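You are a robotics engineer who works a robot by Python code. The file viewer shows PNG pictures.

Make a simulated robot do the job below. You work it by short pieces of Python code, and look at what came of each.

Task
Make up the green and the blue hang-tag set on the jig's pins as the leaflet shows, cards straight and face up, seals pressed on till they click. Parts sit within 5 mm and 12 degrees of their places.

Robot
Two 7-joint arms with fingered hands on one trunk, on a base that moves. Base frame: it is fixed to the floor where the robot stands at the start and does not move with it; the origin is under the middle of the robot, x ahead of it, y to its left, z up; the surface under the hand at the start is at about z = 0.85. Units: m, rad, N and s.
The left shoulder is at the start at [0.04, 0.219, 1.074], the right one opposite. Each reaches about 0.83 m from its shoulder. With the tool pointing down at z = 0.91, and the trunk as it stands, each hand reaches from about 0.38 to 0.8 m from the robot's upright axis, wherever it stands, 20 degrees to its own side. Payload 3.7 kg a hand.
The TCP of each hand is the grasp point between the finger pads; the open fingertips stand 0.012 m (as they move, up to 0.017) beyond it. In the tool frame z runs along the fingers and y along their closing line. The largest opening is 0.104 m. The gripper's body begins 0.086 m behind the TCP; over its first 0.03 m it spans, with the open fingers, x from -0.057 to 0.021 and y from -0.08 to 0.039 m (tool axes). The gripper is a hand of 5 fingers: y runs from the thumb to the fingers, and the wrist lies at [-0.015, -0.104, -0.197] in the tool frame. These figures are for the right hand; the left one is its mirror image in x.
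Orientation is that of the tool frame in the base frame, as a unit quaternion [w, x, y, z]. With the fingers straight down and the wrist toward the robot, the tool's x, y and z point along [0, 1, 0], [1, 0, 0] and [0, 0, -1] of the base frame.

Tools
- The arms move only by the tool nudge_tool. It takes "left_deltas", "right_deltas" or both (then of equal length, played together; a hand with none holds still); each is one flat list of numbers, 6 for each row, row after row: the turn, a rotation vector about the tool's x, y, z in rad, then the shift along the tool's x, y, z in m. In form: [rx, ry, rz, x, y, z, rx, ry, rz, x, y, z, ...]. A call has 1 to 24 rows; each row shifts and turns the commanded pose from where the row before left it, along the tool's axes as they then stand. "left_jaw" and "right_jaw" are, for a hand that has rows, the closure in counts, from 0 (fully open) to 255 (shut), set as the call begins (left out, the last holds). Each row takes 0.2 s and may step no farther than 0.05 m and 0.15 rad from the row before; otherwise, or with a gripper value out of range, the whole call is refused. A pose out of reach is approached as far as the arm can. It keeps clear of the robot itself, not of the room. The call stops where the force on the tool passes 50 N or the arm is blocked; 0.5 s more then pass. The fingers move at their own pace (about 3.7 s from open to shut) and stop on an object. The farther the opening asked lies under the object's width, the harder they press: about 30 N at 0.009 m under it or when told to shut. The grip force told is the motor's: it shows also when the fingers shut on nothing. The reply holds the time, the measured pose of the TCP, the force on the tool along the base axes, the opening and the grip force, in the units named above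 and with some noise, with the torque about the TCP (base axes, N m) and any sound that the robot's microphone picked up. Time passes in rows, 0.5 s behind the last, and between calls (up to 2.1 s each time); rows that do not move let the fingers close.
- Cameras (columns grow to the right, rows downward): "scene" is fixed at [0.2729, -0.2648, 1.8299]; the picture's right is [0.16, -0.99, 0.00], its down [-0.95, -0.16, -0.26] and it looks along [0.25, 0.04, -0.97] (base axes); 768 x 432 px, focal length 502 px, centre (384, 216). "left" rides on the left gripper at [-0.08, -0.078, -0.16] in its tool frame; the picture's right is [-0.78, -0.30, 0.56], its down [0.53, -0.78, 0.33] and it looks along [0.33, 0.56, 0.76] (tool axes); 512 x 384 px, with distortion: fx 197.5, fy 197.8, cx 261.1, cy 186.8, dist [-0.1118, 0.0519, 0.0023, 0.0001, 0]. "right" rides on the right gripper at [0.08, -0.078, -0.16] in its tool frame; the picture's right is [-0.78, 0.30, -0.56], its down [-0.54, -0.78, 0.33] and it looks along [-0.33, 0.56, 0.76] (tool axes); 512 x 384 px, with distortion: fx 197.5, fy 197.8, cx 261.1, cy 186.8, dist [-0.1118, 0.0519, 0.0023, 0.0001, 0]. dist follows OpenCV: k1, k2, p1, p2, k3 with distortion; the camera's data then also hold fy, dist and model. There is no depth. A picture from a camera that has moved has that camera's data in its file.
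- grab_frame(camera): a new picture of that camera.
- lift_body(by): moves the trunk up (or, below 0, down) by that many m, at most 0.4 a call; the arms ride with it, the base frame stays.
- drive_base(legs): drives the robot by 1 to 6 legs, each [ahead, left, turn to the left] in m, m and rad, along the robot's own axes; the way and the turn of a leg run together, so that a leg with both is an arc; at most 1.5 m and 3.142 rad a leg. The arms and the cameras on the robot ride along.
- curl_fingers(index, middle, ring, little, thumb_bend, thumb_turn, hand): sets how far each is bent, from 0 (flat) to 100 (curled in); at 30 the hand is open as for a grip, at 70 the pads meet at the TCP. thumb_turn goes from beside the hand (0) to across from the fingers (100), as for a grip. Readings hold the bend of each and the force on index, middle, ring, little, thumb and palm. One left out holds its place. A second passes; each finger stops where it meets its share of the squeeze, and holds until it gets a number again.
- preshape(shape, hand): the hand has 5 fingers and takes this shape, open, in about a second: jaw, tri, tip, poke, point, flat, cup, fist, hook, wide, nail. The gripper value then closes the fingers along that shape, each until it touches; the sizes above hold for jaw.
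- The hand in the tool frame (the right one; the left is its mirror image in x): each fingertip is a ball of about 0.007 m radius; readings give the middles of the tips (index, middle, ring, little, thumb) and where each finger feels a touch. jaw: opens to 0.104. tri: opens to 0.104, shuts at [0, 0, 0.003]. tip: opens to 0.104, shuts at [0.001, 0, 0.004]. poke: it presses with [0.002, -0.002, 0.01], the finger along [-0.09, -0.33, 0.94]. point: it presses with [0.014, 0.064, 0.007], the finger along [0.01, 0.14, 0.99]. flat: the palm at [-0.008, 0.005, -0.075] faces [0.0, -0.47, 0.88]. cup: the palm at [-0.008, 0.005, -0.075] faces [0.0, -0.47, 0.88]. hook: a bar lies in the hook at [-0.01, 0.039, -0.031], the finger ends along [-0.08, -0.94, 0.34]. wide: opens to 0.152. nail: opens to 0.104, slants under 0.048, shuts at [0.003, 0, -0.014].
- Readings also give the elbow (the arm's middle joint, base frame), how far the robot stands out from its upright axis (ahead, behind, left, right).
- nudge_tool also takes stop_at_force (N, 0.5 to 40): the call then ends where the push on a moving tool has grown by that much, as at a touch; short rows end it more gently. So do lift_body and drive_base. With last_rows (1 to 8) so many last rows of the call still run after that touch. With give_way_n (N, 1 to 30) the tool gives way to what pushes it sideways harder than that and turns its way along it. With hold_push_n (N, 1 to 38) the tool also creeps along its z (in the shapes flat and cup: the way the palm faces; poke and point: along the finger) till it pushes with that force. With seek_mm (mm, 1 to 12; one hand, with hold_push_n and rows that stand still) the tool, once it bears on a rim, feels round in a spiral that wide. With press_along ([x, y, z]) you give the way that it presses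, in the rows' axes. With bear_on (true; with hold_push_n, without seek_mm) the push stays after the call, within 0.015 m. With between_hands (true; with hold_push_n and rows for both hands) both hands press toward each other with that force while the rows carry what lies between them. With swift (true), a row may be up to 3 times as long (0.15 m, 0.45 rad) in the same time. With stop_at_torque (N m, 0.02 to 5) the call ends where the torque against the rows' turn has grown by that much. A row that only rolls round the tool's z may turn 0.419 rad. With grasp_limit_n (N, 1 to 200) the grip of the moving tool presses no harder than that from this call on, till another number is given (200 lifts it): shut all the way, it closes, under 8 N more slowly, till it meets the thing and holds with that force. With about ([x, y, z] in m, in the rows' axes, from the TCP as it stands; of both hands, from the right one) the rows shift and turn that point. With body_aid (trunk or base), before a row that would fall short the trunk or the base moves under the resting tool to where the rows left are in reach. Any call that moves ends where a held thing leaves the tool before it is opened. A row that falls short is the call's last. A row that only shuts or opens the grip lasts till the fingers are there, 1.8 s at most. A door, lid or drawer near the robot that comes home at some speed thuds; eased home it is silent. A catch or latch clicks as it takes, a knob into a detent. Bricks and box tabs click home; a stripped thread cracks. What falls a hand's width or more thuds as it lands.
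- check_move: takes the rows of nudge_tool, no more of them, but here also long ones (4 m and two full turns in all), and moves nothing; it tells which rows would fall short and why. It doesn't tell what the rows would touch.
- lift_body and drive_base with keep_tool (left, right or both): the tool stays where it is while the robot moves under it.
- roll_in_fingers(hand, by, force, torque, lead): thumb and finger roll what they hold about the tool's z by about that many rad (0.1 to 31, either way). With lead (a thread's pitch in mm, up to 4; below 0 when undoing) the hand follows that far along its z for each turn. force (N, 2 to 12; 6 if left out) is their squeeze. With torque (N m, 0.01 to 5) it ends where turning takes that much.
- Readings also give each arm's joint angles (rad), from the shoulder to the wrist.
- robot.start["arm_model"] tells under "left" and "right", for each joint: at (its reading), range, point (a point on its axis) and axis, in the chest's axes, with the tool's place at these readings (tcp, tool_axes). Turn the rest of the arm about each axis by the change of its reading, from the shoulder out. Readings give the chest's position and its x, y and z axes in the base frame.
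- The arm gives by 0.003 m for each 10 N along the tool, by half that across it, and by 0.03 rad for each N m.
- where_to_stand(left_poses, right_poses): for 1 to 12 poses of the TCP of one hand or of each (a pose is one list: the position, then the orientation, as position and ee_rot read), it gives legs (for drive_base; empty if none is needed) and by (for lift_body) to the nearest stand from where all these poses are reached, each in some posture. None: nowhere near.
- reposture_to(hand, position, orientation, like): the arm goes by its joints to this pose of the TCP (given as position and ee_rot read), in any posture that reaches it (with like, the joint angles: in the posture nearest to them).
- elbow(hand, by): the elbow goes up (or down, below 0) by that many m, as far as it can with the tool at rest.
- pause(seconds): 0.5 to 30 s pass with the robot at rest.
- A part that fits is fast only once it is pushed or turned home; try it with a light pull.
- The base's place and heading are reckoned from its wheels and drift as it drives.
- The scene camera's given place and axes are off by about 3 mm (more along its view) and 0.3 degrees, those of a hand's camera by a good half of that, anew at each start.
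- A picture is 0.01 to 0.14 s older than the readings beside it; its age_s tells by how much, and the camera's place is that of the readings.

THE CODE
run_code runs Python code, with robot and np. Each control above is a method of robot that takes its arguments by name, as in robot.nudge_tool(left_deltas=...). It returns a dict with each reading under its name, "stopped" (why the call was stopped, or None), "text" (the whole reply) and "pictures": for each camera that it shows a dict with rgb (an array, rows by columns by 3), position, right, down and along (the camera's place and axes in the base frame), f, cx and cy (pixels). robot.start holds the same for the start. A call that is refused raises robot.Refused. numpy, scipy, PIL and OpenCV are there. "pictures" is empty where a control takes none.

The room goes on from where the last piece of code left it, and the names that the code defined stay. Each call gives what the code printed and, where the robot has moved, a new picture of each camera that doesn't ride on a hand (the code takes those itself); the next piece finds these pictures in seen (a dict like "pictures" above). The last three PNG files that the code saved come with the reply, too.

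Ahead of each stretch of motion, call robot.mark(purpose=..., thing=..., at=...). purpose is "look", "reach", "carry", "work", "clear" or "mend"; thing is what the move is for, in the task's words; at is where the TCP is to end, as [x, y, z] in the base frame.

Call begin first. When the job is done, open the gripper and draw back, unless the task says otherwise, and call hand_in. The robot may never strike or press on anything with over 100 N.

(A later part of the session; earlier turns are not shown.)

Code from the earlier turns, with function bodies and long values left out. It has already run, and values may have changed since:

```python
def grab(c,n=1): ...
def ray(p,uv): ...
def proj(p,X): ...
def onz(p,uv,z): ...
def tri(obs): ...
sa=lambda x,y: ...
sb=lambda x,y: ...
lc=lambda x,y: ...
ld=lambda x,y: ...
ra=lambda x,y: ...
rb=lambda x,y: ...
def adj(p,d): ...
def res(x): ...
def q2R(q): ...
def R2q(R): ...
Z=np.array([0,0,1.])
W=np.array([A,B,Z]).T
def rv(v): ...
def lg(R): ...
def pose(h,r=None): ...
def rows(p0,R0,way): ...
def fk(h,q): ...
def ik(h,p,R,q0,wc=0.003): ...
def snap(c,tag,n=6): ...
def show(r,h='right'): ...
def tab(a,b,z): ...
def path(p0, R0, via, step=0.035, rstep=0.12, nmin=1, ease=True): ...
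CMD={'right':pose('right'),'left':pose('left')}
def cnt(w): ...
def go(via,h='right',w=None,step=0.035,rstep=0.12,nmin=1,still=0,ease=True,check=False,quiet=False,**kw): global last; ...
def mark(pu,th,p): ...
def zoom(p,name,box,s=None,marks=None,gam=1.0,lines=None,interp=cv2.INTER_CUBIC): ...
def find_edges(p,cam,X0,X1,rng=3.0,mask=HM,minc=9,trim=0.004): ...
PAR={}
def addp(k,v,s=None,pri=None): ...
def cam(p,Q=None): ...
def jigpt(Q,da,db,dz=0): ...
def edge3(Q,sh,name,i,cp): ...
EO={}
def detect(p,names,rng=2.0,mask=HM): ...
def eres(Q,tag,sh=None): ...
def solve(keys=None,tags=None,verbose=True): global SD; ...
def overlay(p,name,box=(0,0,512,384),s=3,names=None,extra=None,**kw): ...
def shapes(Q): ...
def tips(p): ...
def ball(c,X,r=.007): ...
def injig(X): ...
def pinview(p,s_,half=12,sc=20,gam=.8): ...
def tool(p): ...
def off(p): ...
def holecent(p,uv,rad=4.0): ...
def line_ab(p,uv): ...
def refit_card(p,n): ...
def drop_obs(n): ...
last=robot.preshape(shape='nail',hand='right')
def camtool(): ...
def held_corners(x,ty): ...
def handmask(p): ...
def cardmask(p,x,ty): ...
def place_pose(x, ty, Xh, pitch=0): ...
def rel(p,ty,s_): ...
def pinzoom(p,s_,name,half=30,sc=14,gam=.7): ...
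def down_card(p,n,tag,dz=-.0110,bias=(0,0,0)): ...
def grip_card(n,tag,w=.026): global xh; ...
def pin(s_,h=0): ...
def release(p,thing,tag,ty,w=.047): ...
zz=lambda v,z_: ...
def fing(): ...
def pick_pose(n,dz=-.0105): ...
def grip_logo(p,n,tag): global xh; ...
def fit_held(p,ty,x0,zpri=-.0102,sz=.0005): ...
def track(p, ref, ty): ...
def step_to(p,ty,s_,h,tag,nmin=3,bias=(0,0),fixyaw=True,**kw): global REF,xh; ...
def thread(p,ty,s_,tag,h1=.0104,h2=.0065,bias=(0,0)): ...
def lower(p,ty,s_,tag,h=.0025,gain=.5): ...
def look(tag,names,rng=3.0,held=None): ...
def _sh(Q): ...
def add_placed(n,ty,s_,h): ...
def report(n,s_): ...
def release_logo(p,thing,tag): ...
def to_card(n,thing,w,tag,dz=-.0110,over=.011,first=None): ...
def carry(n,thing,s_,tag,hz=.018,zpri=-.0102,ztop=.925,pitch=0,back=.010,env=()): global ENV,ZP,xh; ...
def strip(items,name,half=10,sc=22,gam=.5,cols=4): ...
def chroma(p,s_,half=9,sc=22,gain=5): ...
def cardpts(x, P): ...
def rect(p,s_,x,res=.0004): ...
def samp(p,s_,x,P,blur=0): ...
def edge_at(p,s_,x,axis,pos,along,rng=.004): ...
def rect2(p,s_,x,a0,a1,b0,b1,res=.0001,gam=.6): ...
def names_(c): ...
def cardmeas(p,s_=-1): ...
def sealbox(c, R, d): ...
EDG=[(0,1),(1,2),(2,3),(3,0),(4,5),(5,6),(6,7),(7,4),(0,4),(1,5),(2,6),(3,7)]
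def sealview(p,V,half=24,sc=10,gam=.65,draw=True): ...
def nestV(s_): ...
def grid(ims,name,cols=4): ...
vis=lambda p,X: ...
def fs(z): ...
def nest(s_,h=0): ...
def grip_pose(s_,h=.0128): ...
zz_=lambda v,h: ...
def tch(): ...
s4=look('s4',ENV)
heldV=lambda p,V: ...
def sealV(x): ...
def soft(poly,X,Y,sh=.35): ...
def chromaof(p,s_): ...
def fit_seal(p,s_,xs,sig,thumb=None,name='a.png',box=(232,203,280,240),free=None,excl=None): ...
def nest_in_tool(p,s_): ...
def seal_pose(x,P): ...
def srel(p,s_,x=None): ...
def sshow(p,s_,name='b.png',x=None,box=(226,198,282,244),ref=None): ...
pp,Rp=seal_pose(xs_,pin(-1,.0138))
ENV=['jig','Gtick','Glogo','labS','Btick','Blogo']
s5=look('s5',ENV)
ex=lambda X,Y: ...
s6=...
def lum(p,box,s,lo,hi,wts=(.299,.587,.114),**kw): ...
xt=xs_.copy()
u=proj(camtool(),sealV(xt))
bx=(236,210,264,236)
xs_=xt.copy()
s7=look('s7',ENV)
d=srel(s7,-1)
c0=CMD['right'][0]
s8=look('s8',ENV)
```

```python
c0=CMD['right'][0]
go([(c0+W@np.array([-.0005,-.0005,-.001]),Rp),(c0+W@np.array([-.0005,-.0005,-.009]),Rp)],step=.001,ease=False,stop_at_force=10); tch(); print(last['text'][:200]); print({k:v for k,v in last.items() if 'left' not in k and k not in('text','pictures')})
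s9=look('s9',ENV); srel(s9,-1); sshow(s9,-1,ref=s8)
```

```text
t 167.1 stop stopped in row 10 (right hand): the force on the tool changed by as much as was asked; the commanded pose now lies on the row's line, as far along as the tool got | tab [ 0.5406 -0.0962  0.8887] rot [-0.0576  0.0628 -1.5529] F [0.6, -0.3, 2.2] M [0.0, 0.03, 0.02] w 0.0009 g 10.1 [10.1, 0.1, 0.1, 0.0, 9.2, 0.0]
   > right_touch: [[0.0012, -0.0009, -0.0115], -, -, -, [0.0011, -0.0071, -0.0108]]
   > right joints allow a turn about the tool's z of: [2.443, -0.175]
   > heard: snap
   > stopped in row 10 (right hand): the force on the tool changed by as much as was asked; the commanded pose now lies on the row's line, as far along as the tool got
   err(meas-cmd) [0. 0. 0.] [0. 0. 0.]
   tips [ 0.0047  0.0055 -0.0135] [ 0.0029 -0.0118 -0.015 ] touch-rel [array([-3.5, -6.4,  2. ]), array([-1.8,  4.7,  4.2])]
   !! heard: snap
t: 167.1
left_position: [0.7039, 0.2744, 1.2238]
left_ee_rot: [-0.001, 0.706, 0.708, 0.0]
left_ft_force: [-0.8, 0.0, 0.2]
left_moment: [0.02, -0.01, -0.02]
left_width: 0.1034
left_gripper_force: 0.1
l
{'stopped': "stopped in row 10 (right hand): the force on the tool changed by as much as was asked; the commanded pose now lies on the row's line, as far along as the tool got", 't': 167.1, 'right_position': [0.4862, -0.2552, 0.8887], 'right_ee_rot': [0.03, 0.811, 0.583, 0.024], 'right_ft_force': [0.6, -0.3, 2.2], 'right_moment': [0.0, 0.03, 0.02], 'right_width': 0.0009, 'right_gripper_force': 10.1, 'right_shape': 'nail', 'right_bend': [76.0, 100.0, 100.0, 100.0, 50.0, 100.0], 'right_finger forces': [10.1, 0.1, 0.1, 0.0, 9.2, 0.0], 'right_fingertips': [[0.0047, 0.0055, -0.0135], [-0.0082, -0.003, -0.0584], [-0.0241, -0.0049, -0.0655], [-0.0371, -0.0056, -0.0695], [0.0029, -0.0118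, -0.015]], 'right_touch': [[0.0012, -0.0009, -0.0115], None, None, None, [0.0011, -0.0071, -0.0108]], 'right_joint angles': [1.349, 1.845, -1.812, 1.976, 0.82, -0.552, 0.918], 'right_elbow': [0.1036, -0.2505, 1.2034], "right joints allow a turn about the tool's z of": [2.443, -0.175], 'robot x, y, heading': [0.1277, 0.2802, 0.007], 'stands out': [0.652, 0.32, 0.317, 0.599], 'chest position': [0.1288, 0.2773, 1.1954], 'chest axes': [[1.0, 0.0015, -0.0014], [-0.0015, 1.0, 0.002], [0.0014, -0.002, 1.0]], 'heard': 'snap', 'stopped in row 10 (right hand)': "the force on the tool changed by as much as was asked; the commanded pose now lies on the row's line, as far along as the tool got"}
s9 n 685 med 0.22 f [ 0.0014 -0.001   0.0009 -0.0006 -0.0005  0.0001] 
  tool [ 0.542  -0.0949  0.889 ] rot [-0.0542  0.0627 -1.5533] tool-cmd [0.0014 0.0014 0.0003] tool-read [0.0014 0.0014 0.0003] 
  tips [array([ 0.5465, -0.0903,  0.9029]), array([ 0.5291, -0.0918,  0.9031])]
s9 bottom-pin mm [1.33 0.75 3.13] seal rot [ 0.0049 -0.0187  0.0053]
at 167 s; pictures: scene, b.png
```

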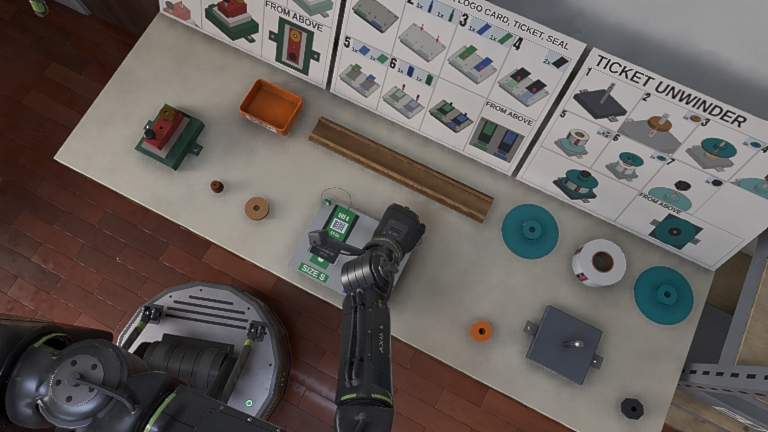

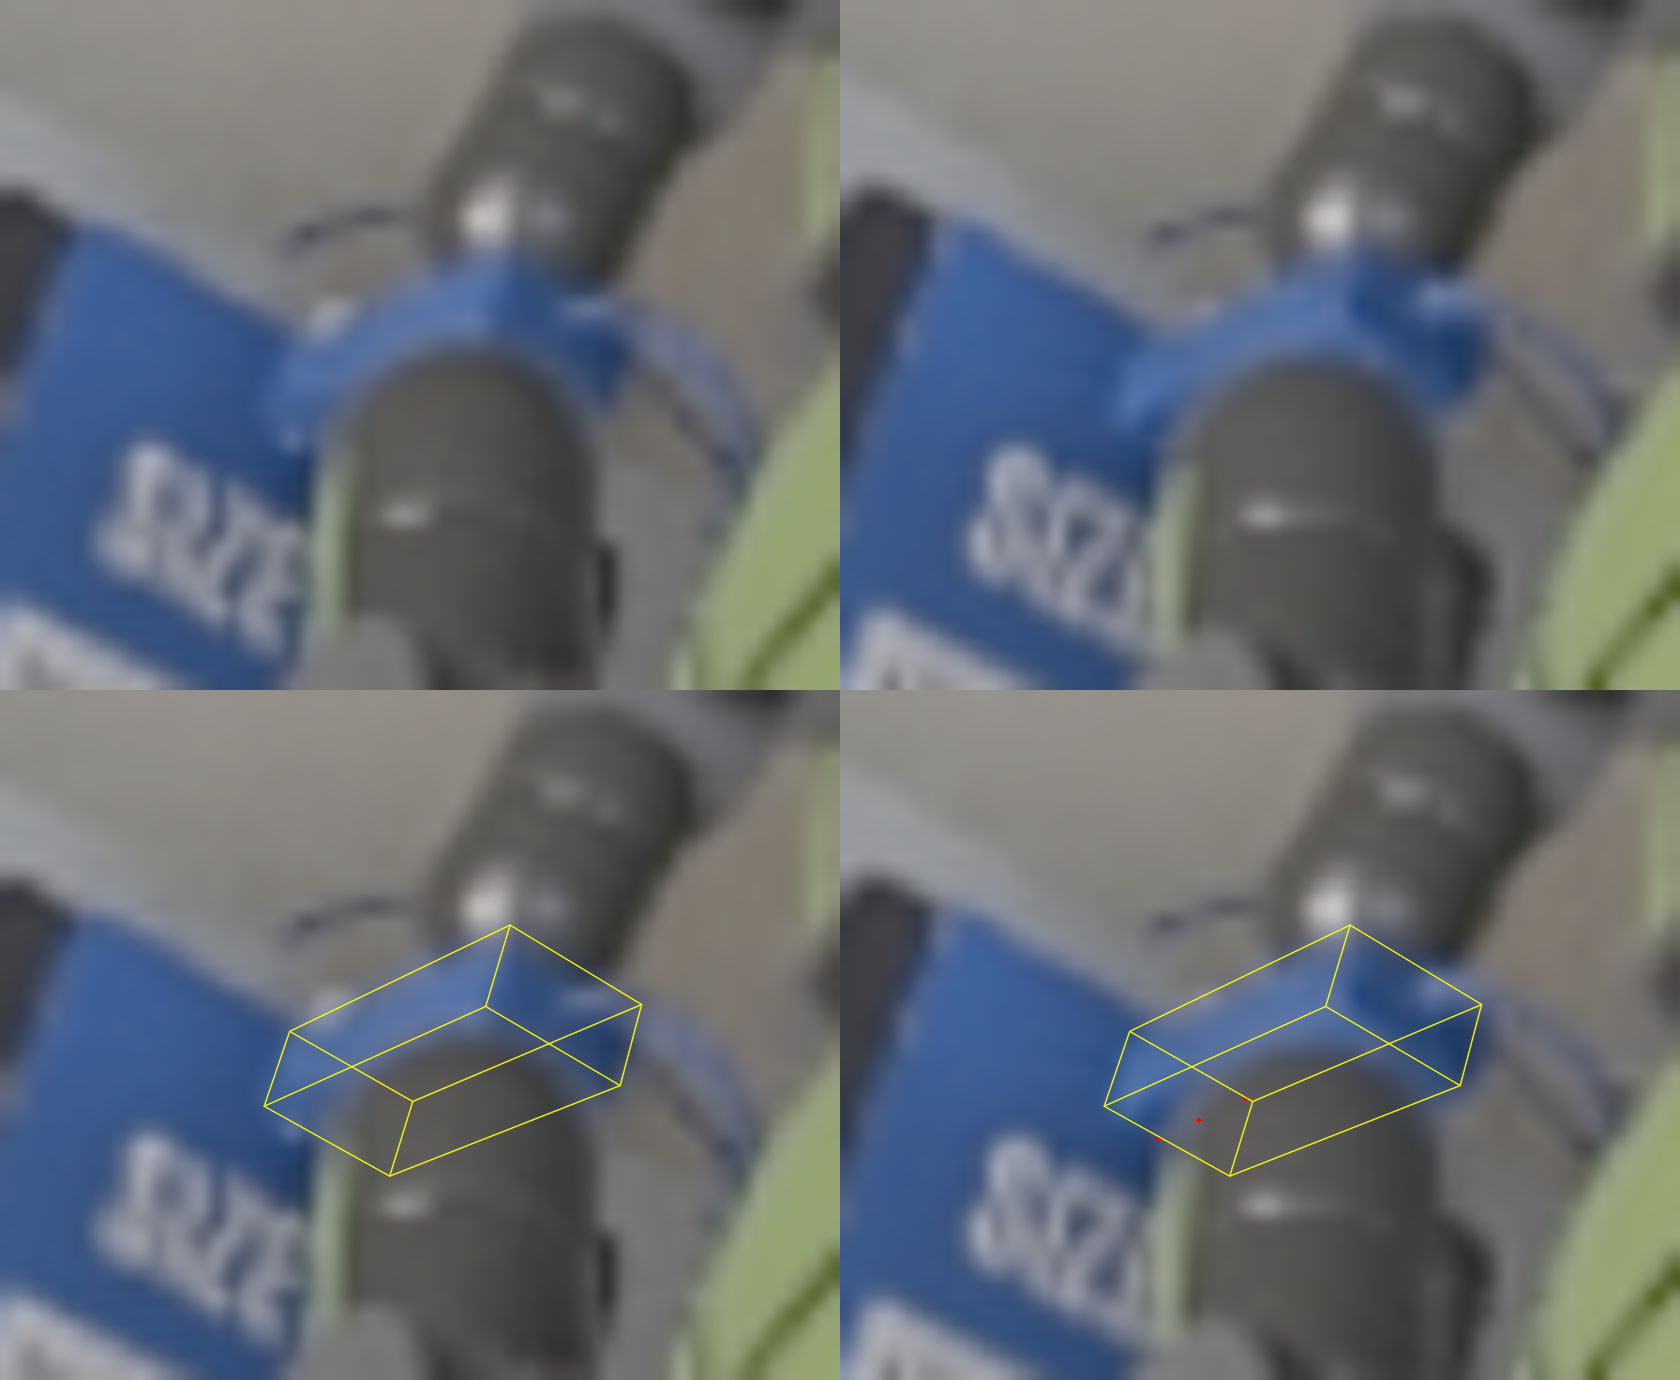

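```python
c0=CMD['right'][0]; mark('work','blue seal',c0+.002*Z)
go([(c0+.0021*Z,CMD['right'][1])],step=.0007,ease=False,still=2,stop_at_force=6); tch()
s10=look('s10',ENV); srel(s10,-1); sshow(s10,-1,ref=s9)
```

```text
t 168.3 stop None | tab [ 0.5402 -0.0963  0.8891] rot [-0.0576  0.0628 -1.5529] F [2.9, 0.8, -0.3] M [0.04, 0.03, -0.01] w 0.0 g 10.1 [10.9, 0.0, 0.1, 0.0, 7.6, 0.0]
   > right_mean force: [3.56, 0.84, -0.3]
   > right_touch: [[0.0011, 0.0001, -0.0098], -, -, -, [0.0007, -0.007, -0.0117]]
   > right joints allow a turn about the tool's z of: [2.443, -0.175]
   err(meas-cmd) [-0.0004 -0.     -0.0017] [0. 0. 0.]
   tips [ 0.0047  0.0055 -0.0135] [ 0.0029 -0.0118 -0.015 ] touch-rel [array([-3.6, -5.4,  3.7]), array([-2.2,  4.8,  3.3])]
s10 n 682 med 0.23 f [ 0.0014 -0.001   0.0009 -0.0005 -0.0004 -0.0001] 
  tool [ 0.5416 -0.0949  0.8894] rot [-0.0536  0.0625 -1.5541] tool-cmd [ 0.001   0.0014 -0.0014] tool-read [0.0014 0.0014 0.0003] 
  tips [array([ 0.5461, -0.0903,  0.9033]), array([ 0.5287, -0.0919,  0.9036])]
s10 bottom-pin mm [0.93 0.73 3.54] seal rot [ 0.0052 -0.0181  0.0061]
at 168 s; pictures: scene, b.png
```

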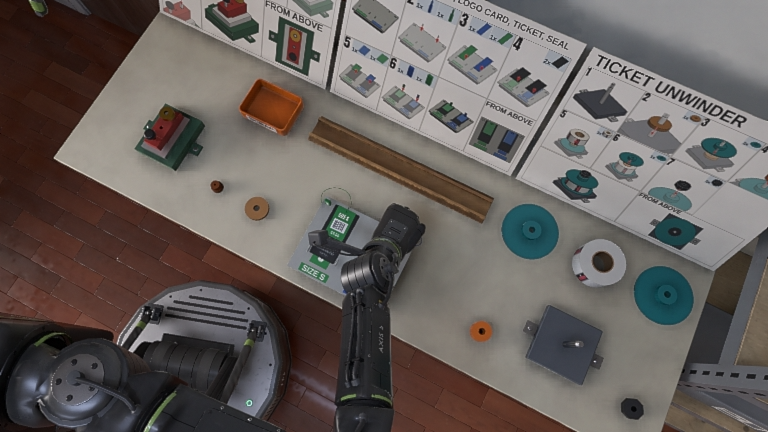

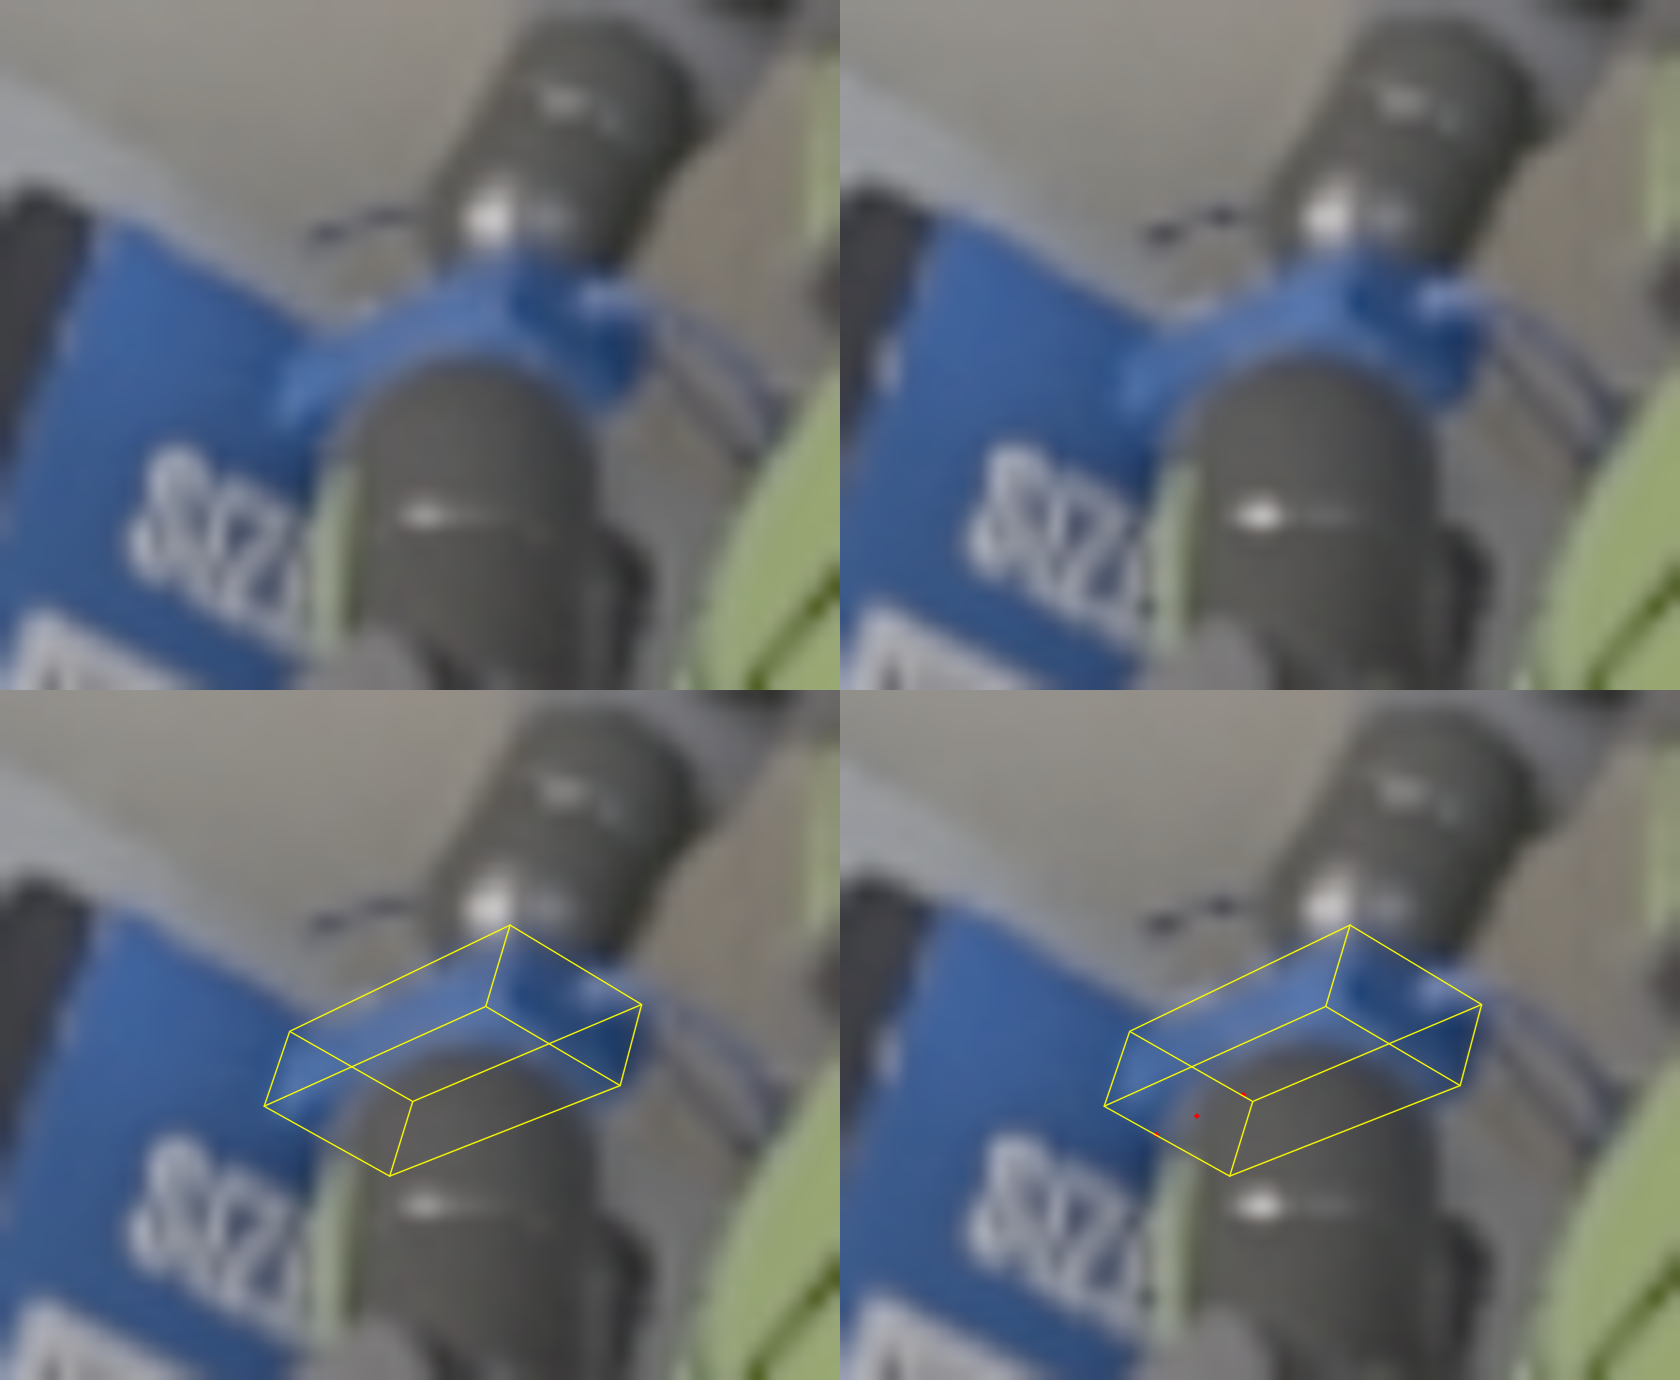

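```python
c0=CMD['right'][0]
go([(c0+W@np.array([.0006,.0003,.0018]),CMD['right'][1])],step=.0007,ease=False,still=2,stop_at_force=4); tch()
s11=look('s11',ENV); srel(s11,-1); sshow(s11,-1,ref=s10)
```

```text
t 169.6 stop None | tab [ 0.5391 -0.0963  0.8924] rot [-0.0576  0.0628 -1.5529] F [-0.8, 0.6, 0.4] M [0.01, 0.01, -0.02] w 0.0 g 9.8 [9.1, 0.1, 0.1, 0.0, 8.9, 0.1]
   > right_mean force: [0.27, 0.28, -0.01]
   > right_touch: [[0.0007, -0.0006, -0.01], -, -, -, [0.001, -0.0074, -0.0121]]
   > right joints allow a turn about the tool's z of: [2.443, -0.175]
   > heard: pop
   err(meas-cmd) [-0.0022 -0.0004 -0.0002] [0. 0. 0.]
   tips [ 0.0042  0.0045 -0.0126] [ 0.0025 -0.0119 -0.0134] touch-rel [array([-3.5, -5.1,  2.6]), array([-1.5,  4.5,  1.3])]
   !! heard: pop
s11 n 686 med 0.28 f [ 0.0002 -0.0002  0.0016  0.0013 -0.0051 -0.0031] 
  tool [ 0.5419 -0.0953  0.892 ] rot [-0.0532  0.0619 -1.5565] tool-cmd [ 0.0007  0.0006 -0.0006] tool-read [ 0.0028  0.001  -0.0004] 
  tips [array([ 0.5455, -0.0913,  0.905 ]), array([ 0.529 , -0.0927,  0.9045])]
s11 bottom-pin mm [1.19 0.26 6.13] seal rot [ 0.005  -0.0175  0.0085]
at 170 s; pictures: scene, b.png
```

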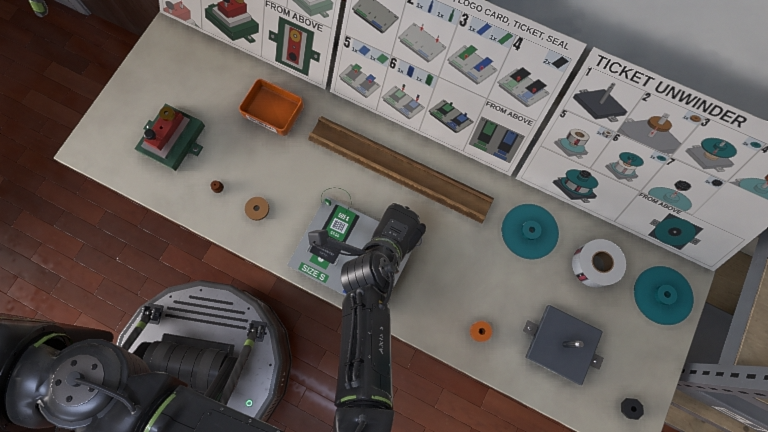

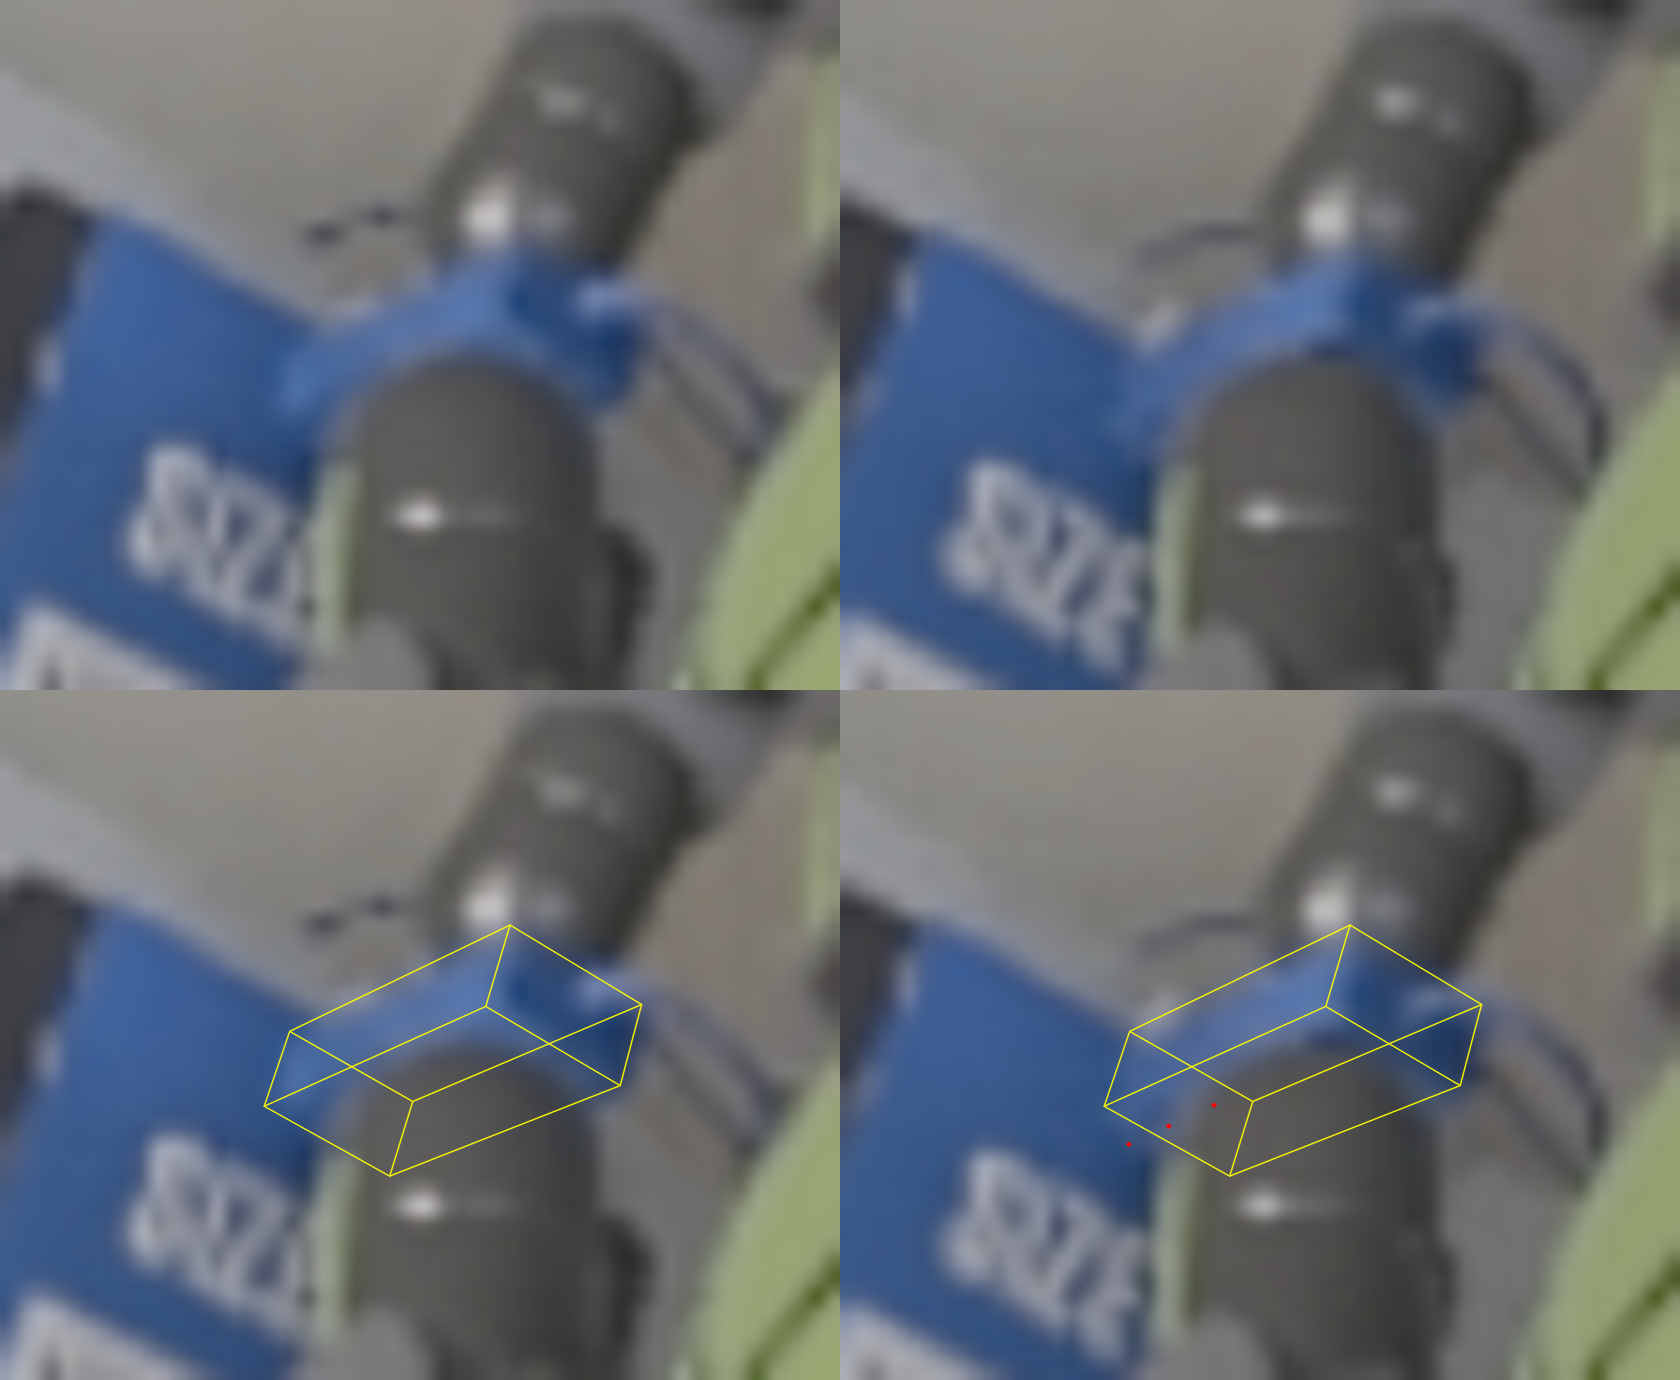

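```python
s11['rgb']=grab('right',24)['rgb']
overlay(s11,'a.png',(0,60,400,384),4,names=ENV,gam=.75)
bx=(230,205,266,238)
grid([lum(q,bx,16,20,110,marks=proj(cam(q),[pin(-1,h) for h in (0,.005,.0105)])) for q in (s8,s10,s11)]+[zoom(q,None,bx,16,gam=.6) for q in (s8,s10,s11)],'b.png',3)
for q in (s8,s10,s11):
    print(q['tag'],[(n,i,round(float(np.median(((proj(cam(q),(lambda X0,X1,fc:X0+e[:,:1]*(X1-X0))(*edge3(PAR,shapes(PAR),n,i,cam(q)['position'])))-e[:,1:3])*e[:,3:5]).sum(1))),2)) for n,i,e in EO[q['tag']][1]])
```

```text
a.png [0, 60, 400, 384] 4
s8 [('jig', 0, 0.2), ('jig', 1, -0.67), ('jig', 3, -0.81), ('Gtick', 0, -0.39), ('Gtick', 1, 0.09), ('Gtick', 2, 0.6), ('Gtick', 3, -0.18), ('Glogo', 0, 0.62), ('Glogo', 1, -0.24), ('Glogo', 2, -0.22), ('Glogo', 3, 0.02), ('Btick', 0, 0.08), ('Btick', 2, -0.24), ('Btick', 3, 0.16), ('Blogo', 0, 0.61), ('Blogo', 1, 0.18), ('Blogo', 2, 0.09), ('Blogo', 3, -0.26)]
s10 [('jig', 0, 0.21), ('jig', 1, -0.76), ('jig', 3, -0.91), ('Gtick', 0, -0.48), ('Gtick', 1, 0.06), ('Gtick', 2, 0.63), ('Gtick', 3, -0.23), ('Glogo', 0, 0.53), ('Glogo', 1, -0.26), ('Glogo', 2, -0.2), ('Glogo', 3, -0.01), ('Btick', 0, 0.12), ('Btick', 2, -0.23), ('Btick', 3, 0.17), ('Blogo', 0, 0.66), ('Blogo', 1, 0.08), ('Blogo', 2, 0.08), ('Blogo', 3, -0.21)]
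s11 [('jig', 0, 0.06), ('jig', 1, -0.79), ('jig', 3, -0.76), ('Gtick', 0, -0.6), ('Gtick', 1, -0.05), ('Gtick', 2, 0.61), ('Gtick', 3, -0.11), ('Glogo', 0, 0.37), ('Glogo', 1, -0.38), ('Glogo', 2, -0.48), ('Glogo', 3, 0.01), ('Btick', 0, -0.13), ('Btick', 2, -0.14), ('Btick', 3, -0.08), ('Blogo', 0, 0.55), ('Blogo', 1, 0.09), ('Blogo', 2, 0.26), ('Blogo', 3, -0.28)]
at 170 s; pictures: a.png, b.png
```

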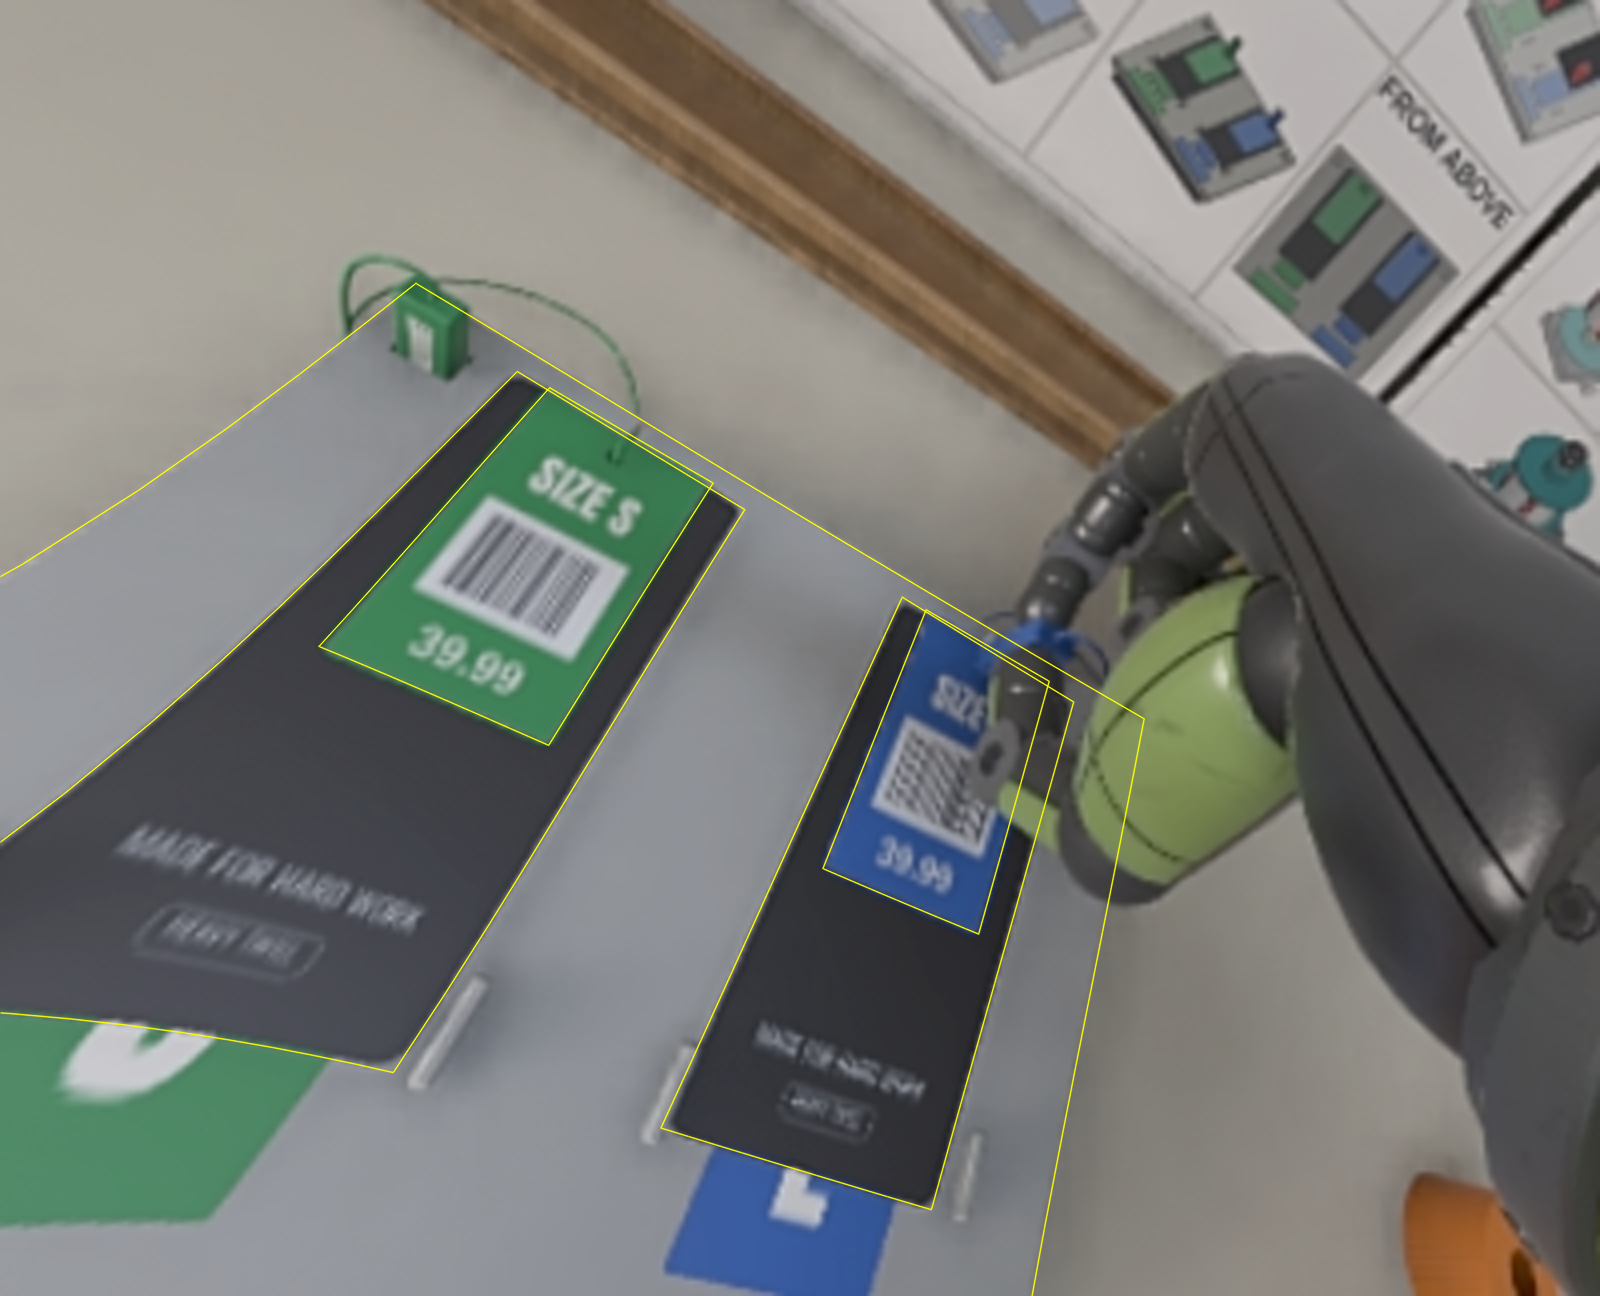

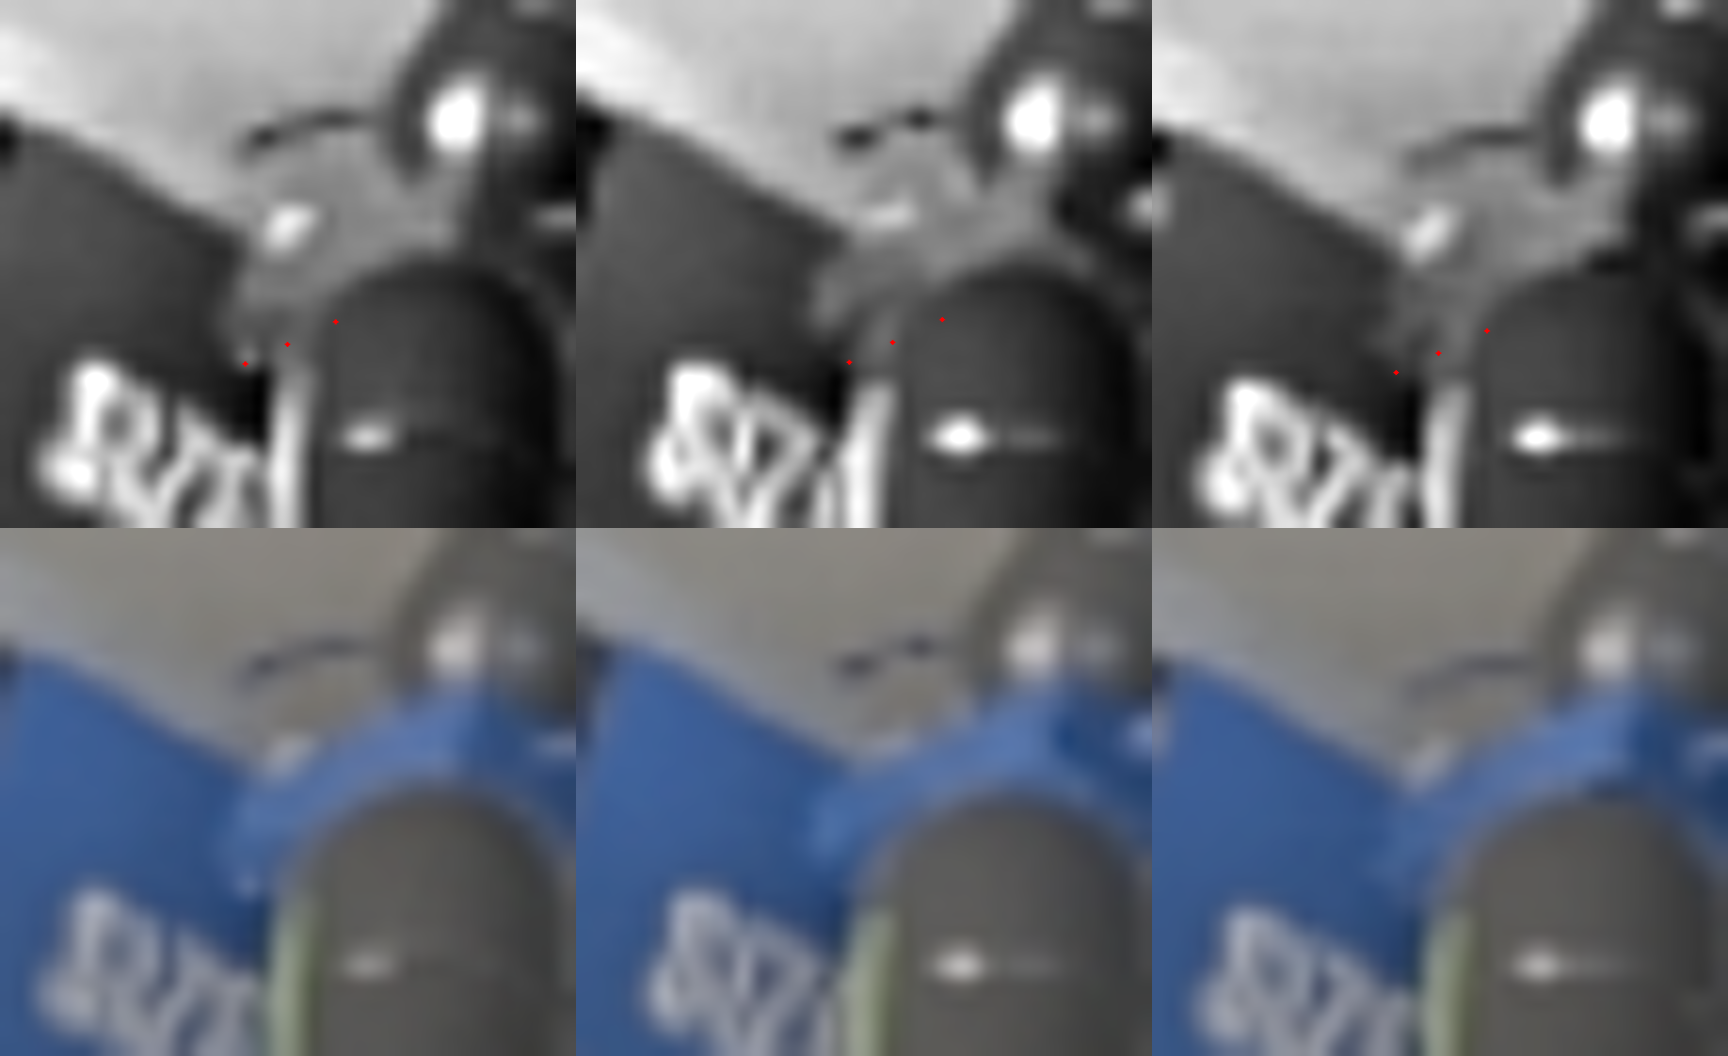

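```python
c0,Rc=CMD['right']; mark('work','blue seal',c0-.0035*Z)
go([(c0+W@np.array([-.0002,-.0005,-.001]),Rc),(c0+W@np.array([-.0008,-.0006,-.0105]),Rc)],step=.001,ease=False,stop_at_force=12); tch()
s12=look('s12',ENV); srel(s12,-1); sshow(s12,-1,ref=s9)
```

```text
t 172.3 stop stopped in row 11 (right hand): the force on the tool changed by as much as was asked; the commanded pose now lies on the row's line, as far along as the tool got | tab [ 0.5409 -0.0952  0.8879] rot [-0.0595  0.0653 -1.5528] F [2.2, 0.2, -0.2] M [-0.02, 0.02, 0.0] w 0.0008 g 9.8 [10.6, 0.0, 0.1, 0.1, 8.3, 0.1]
   > right_touch: [[0.001, -0.0008, -0.0099], -, -, -, [0.0009, -0.0067, -0.0116]]
   > right joints allow a turn about the tool's z of: [2.443, -0.175]
   > heard: snap
   > stopped in row 11 (right hand): the force on the tool changed by as much as was asked; the commanded pose now lies on the row's line, as far along as the tool got
   err(meas-cmd) [0. 0. 0.] [0. 0. 0.]
   tips [ 0.0039  0.0049 -0.0145] [ 0.0024 -0.0115 -0.0154] touch-rel [array([-2.9, -5.7,  4.6]), array([-1.5,  4.8,  3.8])]
   !! heard: snap
s12 n 681 med 0.25 f [ 0.0007 -0.0021  0.0005  0.0007 -0.0025 -0.0007] 
  tool [ 0.5421 -0.095   0.8873] rot [-0.0538  0.0659 -1.5559] tool-cmd [ 0.0012  0.0002 -0.0006] tool-read [ 0.0012  0.0002 -0.0006] 
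  tips [array([ 0.5459, -0.0913,  0.9021]), array([ 0.5295, -0.0925,  0.9018])]
s12 bottom-pin mm [1.45 0.62 1.35] seal rot [ 0.0072 -0.0204  0.008 ]
at 172 s; pictures: scene, b.png
```

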